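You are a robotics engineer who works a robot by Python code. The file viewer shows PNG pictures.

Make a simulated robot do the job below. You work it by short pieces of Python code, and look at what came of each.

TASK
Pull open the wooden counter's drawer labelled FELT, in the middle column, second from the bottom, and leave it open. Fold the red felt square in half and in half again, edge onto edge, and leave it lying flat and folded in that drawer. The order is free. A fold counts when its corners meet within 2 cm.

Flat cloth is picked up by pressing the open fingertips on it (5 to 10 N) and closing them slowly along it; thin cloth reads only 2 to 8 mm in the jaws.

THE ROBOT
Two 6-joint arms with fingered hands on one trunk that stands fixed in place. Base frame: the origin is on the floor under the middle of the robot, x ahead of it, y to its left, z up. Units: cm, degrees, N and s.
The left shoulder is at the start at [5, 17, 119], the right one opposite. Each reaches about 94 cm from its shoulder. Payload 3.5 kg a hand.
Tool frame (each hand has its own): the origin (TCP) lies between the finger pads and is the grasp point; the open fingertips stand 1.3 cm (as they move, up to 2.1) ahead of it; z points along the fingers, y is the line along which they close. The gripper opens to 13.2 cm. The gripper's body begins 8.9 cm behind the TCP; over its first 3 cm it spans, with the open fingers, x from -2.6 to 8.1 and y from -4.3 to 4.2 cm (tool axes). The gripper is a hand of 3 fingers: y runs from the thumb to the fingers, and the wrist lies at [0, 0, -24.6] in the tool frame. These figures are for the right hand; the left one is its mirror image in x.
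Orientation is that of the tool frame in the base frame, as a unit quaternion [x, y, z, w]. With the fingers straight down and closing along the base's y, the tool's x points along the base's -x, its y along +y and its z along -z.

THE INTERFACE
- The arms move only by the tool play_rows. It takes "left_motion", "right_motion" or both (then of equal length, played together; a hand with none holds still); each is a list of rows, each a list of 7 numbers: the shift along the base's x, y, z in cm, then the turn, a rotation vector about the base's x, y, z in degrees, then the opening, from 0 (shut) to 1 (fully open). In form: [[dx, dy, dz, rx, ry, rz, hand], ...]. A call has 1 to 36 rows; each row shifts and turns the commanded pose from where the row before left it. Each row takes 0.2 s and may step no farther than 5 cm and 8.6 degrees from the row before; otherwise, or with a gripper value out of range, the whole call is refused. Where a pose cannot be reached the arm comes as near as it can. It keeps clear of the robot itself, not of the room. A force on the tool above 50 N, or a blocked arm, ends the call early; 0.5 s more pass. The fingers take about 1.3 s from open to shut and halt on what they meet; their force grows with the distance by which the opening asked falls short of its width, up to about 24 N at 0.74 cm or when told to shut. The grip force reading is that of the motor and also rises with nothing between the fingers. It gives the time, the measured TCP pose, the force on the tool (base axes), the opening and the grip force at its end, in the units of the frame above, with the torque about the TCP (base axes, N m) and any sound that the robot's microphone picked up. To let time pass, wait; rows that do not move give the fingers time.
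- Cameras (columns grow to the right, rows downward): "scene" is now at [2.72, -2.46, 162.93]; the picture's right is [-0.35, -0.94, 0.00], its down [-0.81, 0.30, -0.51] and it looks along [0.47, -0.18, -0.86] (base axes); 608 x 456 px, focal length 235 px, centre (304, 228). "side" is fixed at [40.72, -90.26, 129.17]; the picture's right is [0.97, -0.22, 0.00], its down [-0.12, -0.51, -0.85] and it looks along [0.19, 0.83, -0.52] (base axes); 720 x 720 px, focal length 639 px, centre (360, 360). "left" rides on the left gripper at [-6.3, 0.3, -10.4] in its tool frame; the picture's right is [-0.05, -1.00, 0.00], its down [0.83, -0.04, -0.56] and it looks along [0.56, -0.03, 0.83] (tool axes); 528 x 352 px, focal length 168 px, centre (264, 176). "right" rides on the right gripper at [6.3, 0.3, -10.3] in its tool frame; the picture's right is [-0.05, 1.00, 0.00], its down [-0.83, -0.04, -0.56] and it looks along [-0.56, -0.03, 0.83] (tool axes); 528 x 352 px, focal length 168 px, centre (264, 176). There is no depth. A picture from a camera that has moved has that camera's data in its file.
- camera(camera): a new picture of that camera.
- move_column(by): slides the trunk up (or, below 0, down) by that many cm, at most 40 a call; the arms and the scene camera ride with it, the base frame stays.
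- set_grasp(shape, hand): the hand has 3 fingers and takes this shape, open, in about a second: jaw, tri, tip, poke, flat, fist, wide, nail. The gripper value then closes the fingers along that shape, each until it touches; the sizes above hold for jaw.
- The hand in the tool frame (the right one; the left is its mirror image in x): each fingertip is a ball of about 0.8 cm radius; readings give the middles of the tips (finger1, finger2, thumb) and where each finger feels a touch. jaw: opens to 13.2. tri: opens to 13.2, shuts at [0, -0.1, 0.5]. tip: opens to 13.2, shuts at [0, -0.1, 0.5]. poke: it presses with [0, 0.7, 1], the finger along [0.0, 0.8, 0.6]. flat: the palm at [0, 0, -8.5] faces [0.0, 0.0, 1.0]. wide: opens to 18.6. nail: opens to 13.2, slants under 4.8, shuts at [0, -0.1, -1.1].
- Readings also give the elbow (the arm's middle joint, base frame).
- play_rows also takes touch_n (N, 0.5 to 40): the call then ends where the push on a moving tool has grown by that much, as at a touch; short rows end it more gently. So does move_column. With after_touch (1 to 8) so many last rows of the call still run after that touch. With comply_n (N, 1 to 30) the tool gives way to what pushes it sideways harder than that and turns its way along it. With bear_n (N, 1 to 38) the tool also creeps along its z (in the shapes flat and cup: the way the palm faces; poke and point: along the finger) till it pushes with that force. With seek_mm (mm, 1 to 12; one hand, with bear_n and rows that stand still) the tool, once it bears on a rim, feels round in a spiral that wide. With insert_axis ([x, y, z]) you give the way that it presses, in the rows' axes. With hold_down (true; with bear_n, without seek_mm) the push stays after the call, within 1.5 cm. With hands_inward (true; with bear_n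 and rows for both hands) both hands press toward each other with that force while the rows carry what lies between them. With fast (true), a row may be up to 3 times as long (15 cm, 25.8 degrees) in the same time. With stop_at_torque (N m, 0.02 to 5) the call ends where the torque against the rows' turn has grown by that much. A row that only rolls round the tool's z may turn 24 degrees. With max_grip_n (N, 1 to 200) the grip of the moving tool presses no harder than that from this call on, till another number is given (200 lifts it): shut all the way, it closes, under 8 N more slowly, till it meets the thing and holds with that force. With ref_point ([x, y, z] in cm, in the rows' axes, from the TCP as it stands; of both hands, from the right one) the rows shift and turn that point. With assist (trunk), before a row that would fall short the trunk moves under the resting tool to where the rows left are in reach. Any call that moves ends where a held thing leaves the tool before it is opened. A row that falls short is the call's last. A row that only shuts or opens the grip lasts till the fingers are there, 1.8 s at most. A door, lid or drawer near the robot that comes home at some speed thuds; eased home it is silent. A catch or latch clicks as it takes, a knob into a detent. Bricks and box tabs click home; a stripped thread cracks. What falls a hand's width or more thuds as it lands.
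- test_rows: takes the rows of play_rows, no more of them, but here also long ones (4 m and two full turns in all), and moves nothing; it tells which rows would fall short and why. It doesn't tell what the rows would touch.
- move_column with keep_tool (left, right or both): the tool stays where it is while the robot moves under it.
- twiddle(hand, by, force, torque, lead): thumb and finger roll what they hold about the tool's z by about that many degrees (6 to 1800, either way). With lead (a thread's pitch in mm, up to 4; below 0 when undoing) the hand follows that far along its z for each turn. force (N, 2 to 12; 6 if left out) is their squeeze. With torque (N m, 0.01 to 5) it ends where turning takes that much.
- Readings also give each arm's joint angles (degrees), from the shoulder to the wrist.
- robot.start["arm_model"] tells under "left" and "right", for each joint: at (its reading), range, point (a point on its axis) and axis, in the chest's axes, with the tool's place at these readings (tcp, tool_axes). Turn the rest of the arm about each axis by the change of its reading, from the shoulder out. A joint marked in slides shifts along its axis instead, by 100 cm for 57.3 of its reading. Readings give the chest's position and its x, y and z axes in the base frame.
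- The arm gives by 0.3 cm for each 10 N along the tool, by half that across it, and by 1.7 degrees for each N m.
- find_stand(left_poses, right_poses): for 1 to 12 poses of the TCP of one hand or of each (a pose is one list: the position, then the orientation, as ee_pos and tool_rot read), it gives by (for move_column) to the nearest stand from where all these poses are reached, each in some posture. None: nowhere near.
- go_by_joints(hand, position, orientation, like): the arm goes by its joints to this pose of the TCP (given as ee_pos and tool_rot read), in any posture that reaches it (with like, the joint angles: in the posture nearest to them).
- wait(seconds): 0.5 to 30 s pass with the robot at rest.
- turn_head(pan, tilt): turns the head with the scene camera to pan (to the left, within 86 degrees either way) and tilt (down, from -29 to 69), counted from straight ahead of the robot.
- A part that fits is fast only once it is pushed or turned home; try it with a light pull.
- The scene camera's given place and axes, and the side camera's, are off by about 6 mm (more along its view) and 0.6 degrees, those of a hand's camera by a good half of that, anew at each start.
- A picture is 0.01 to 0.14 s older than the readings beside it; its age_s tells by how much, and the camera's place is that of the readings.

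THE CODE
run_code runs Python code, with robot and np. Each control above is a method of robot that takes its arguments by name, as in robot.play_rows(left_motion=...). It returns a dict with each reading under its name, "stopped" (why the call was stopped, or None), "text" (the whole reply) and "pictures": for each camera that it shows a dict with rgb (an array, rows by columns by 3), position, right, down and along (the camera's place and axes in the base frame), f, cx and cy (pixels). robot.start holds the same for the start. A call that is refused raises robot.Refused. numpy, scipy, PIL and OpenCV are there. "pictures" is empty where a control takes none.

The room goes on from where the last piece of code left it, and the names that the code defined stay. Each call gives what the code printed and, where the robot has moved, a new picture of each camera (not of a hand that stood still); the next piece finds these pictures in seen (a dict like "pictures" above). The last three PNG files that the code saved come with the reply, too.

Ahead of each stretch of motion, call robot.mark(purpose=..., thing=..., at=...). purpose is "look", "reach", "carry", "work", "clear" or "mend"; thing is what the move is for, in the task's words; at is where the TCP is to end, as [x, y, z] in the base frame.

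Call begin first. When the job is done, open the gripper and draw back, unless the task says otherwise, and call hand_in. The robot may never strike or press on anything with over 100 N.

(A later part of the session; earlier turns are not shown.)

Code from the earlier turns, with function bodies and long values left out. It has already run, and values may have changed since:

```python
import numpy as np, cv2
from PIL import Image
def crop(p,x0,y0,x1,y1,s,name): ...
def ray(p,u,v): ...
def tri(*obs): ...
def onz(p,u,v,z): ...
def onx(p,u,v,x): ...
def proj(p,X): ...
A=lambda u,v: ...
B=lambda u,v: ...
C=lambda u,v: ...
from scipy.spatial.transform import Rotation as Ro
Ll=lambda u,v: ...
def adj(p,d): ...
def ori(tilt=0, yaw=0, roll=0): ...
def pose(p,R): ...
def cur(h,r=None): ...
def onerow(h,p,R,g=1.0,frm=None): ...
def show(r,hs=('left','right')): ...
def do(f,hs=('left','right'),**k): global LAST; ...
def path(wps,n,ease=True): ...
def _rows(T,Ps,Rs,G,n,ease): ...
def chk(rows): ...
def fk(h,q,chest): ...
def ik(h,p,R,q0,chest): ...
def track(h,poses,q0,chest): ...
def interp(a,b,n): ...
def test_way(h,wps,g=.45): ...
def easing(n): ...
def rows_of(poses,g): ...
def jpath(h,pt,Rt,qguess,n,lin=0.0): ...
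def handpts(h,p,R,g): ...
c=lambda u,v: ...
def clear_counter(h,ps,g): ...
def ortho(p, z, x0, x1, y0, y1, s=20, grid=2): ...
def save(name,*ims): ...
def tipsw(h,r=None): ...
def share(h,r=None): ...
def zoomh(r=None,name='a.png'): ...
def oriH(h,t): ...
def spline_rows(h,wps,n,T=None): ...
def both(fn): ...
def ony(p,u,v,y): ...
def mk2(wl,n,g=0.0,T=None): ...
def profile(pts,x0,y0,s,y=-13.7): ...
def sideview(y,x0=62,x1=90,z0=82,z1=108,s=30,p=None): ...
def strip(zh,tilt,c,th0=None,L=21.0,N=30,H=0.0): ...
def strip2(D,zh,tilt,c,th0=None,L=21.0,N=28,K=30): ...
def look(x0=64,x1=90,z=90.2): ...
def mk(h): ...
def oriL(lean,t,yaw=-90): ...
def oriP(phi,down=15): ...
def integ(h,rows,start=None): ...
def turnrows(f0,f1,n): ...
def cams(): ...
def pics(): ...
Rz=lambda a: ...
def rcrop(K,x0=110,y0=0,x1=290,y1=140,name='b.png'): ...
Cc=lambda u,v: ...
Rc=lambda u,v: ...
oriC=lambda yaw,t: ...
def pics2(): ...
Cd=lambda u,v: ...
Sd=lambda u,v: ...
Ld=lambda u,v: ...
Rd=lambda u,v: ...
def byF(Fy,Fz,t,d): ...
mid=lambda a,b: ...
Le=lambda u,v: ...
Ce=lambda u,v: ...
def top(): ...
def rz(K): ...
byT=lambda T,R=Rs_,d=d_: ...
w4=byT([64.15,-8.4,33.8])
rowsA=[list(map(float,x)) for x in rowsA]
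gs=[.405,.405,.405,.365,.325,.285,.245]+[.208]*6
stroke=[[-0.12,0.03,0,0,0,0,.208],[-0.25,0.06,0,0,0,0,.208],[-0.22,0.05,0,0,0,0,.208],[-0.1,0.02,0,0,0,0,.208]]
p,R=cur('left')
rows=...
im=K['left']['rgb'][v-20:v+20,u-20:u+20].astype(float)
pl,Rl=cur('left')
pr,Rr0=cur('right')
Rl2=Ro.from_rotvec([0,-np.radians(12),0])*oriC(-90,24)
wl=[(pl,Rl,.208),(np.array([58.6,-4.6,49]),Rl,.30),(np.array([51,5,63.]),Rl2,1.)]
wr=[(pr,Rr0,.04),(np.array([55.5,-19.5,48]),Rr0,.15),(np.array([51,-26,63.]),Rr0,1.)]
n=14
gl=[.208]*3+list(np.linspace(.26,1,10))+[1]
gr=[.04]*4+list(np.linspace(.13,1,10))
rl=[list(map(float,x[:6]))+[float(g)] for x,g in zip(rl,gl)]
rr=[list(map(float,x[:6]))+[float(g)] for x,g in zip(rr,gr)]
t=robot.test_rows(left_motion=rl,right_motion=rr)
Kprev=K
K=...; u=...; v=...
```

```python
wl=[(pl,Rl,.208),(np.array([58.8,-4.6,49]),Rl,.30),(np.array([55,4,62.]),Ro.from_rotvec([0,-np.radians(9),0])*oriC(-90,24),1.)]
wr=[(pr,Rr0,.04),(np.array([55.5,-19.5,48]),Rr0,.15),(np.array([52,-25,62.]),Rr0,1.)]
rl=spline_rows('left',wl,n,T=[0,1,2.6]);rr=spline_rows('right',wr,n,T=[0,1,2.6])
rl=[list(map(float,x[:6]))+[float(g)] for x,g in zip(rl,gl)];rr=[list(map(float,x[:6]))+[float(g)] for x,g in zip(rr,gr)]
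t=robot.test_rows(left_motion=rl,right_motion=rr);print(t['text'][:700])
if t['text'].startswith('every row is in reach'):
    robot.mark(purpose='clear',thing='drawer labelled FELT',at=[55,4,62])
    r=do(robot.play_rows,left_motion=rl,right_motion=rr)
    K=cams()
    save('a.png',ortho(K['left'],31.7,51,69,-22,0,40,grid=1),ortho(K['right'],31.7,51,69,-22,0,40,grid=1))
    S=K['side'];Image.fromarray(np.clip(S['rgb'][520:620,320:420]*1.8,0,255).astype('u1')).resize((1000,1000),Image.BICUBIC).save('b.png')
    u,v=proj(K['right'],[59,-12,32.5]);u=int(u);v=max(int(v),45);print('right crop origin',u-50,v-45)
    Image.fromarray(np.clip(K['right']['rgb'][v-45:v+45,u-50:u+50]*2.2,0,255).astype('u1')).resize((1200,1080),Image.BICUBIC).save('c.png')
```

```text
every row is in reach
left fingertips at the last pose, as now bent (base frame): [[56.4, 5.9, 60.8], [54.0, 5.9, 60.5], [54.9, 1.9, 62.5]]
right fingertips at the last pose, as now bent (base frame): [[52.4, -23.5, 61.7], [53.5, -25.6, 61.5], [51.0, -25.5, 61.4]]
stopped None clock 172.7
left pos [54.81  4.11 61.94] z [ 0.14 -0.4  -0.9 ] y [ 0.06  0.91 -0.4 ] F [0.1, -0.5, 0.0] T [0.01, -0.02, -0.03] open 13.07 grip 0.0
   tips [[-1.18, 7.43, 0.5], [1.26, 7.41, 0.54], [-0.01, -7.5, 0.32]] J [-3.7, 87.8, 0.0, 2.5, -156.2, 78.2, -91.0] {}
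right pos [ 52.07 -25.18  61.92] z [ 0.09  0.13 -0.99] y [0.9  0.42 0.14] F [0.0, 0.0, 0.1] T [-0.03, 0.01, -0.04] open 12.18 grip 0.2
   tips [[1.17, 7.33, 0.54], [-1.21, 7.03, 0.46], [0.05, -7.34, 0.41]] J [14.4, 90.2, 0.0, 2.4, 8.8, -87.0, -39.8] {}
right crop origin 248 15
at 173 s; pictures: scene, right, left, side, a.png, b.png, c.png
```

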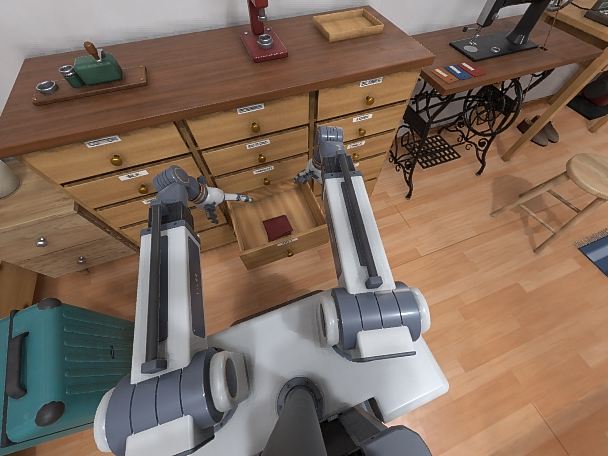

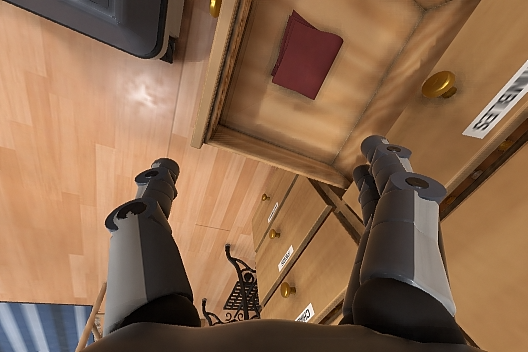

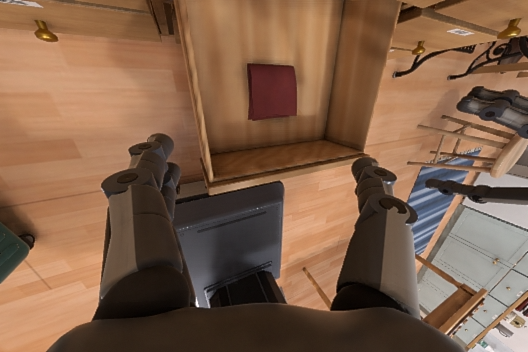

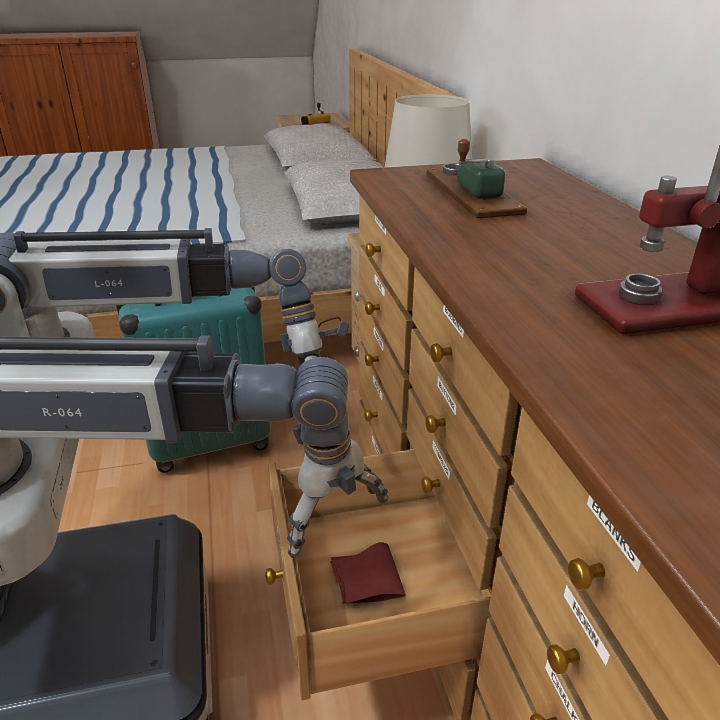

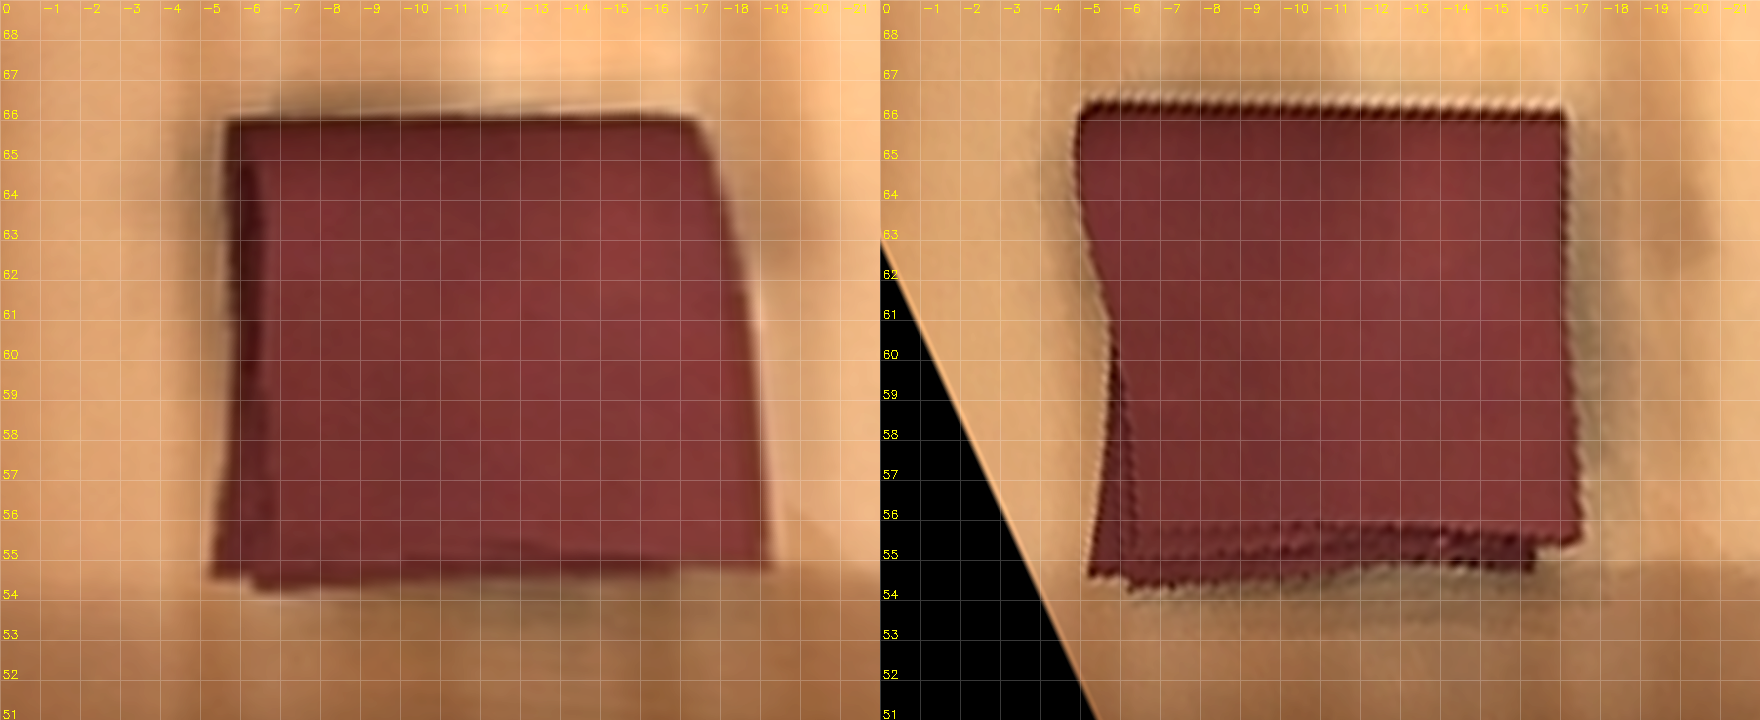

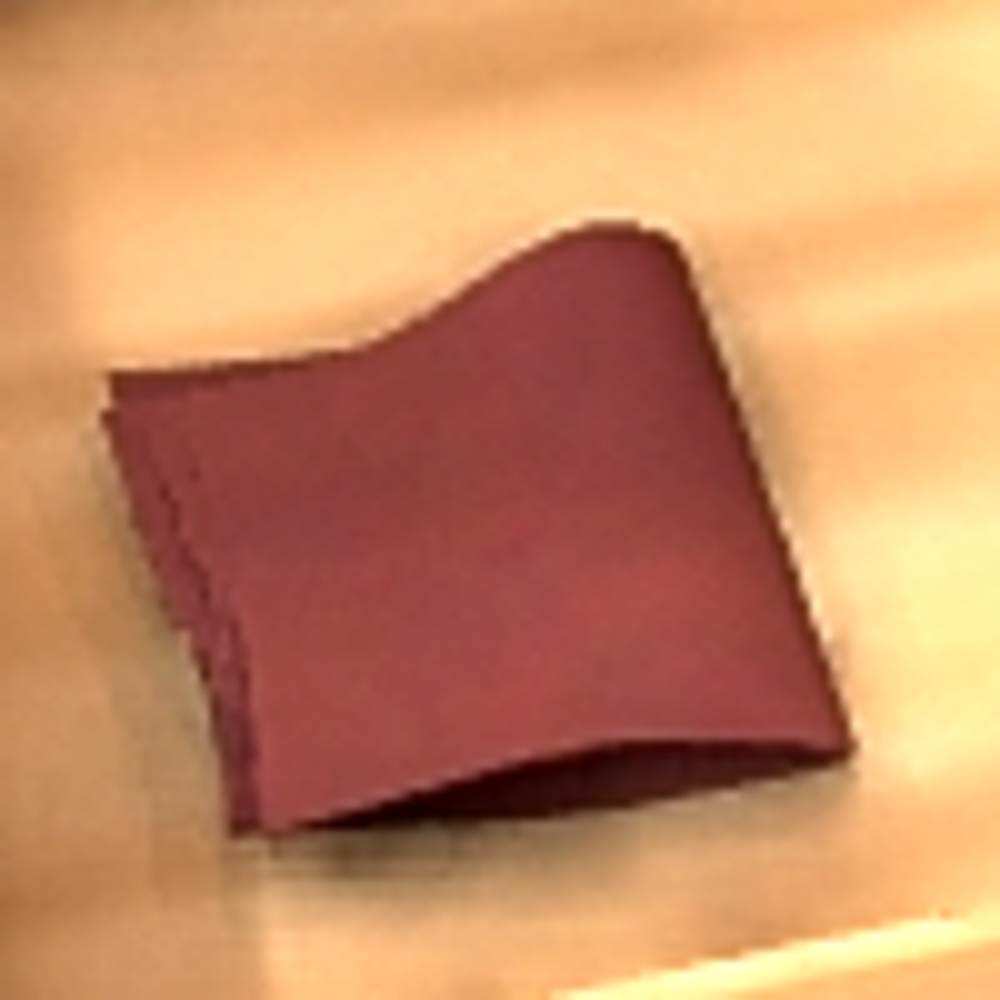

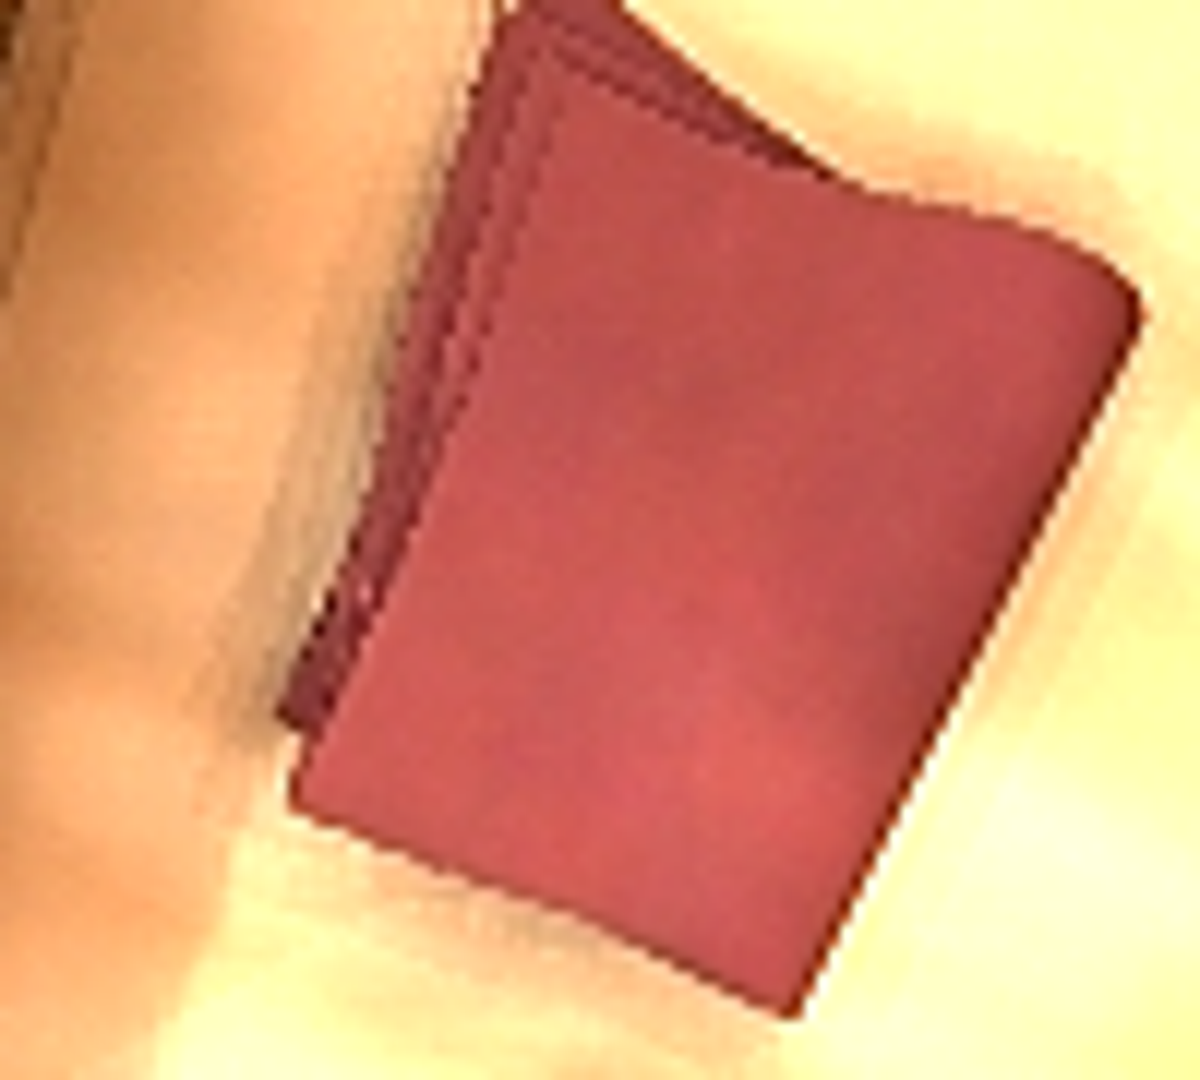

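```python
Rp=Kprev['right'];Rn=K['right'];Sn=K['side'];Ln=K['left']
rn=lambda a,b:(Rn,248+a/12,15+b/12); rp=lambda a,b:(Rp,220+a/6,b/6); sn=lambda a,b:(Sn,320+a/10,520+b/10)
def lo(x,y): 
    u,v=proj(Ln,[x,y,31.7]);return (Ln,u,v)
low=tri(rp(180,776),rn(275,716),lo(54.65,-16.85));topc=tri(rp(185,891),rn(290,805),lo(54.75,-19.3),sn(262,835))
print('low end',low,'top end',topc)
print('low (2 views)',tri(rp(180,776),rn(275,716)),'top',tri(rp(185,891),rn(290,805)))
print('side low',tri(rp(180,776),rn(275,716),sn(230,836)))
c1=tri(lo(54.55,-5.2),sn(108,372))[0];c2=tri(lo(54.2,-6.35),sn(100,412),rp(418,0))[0]
c3=onz(Rp,220+463/6,43/6,31.75);c4=onz(Rp,220+514/6,68/6,32.05);c2r=onz(Rp,220+418/6,0,31.55)
print(np.round([c1,c2,c2r,c3,c4],2))
C=np.array([c1,c2,c3+(c2-c2r),c4+(c2-c2r)]);print(np.round(np.linalg.norm(C[:,None]-C[None],axis=2),2))
print('fold ends',np.round(topc[0]-low[0],2),np.linalg.norm(topc[0]-low[0]))
print('crest',ony(Sn,320+60.5,520+22.2,-5.5))
```

```text
low end (array([ 54.58, -16.33,  32.28]), [0.27, 0.07, 0.2]) top end (array([ 55.03, -17.68,  33.75]), [0.26, 0.15, 0.17, 0.1])
low (2 views) (array([ 54.6 , -16.29,  31.55]), [0.14, 0.14]) top (array([ 55.07, -17.61,  33.34]), [0.17, 0.17])
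side low (array([ 54.64, -16.27,  31.85]), [0.22, 0.08, 0.16])
[[54.61 -5.2  31.73]
 [54.17 -6.27 31.87]
 [54.03 -6.12 31.55]
 [54.72 -6.32 31.75]
 [55.39 -6.37 32.05]]
[[0.   1.16 1.33 1.73]
 [1.16 0.   0.74 1.47]
 [1.33 0.74 0.   0.74]
 [1.73 1.47 0.74 0.  ]]
fold ends [ 0.45 -1.35  1.47] 2.0471163834519452
crest [64.48 -5.5  33.8 ]
at 173 s; pictures: none, as the robot has not moved
```

```python
s0=robot.start['pictures']['side']['rgb'];s1=K['side']['rgb']
a=cv2.GaussianBlur(s0.astype('f4'),(5,5),0);b=cv2.GaussianBlur(s1.astype('f4'),(5,5),0)
b*=np.median(a)/np.median(b)
d=np.clip(np.abs(a-b).max(2)*4,0,255).astype('u1')
Image.fromarray(np.hstack([s0,s1,np.dstack([d]*3)])).save('a.png')
```

```text
at 173 s; pictures: none, as the robot has not moved
```

```python
Image.fromarray(np.hstack([s0,s1,np.dstack([d]*3)])).resize((1800,600),Image.LANCZOS).save('final_cmp.png')
import os;print(os.path.abspath('final_cmp.png'))
```

```text
/workdir/runs/start0/final_cmp.png
at 173 s; pictures: final_cmp.png
```

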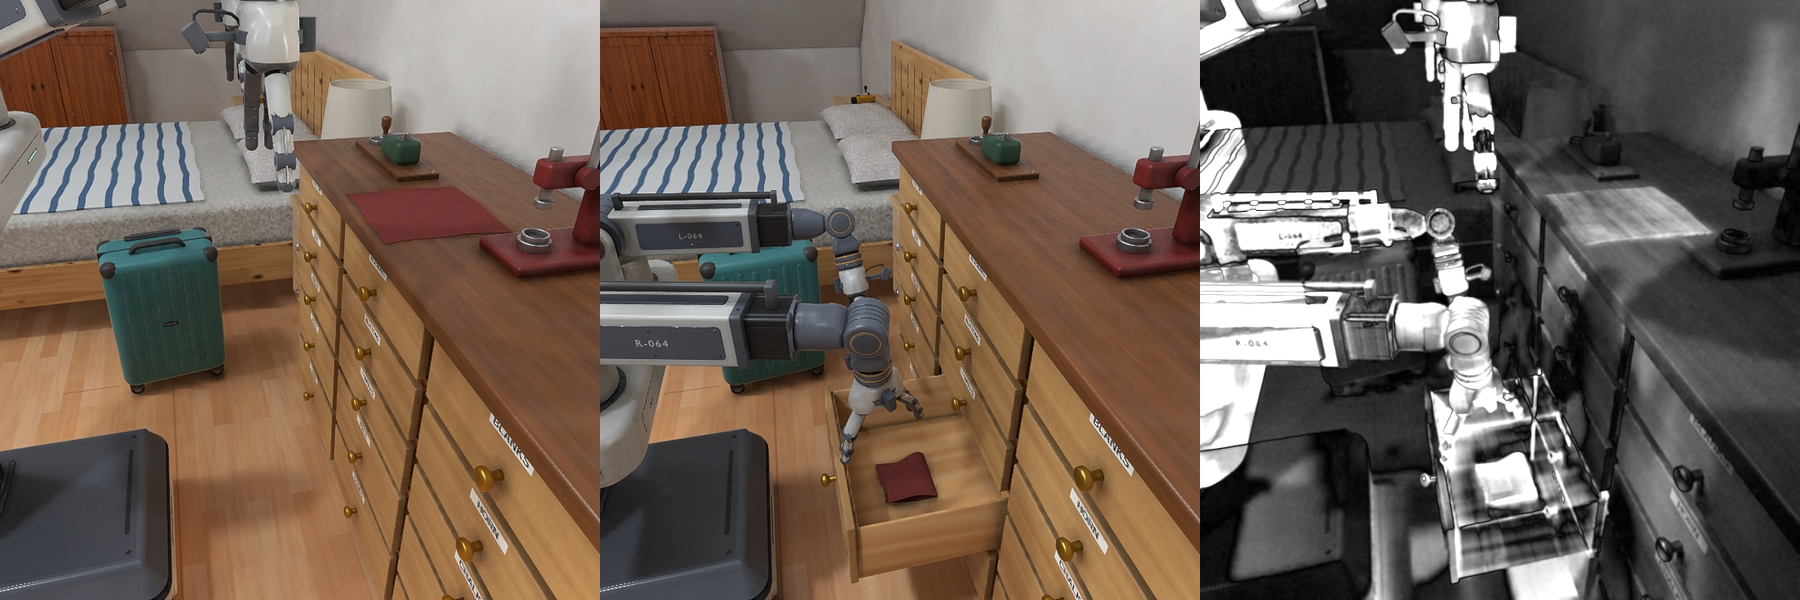

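Request:
hand_in()

```text
Handed in.
```

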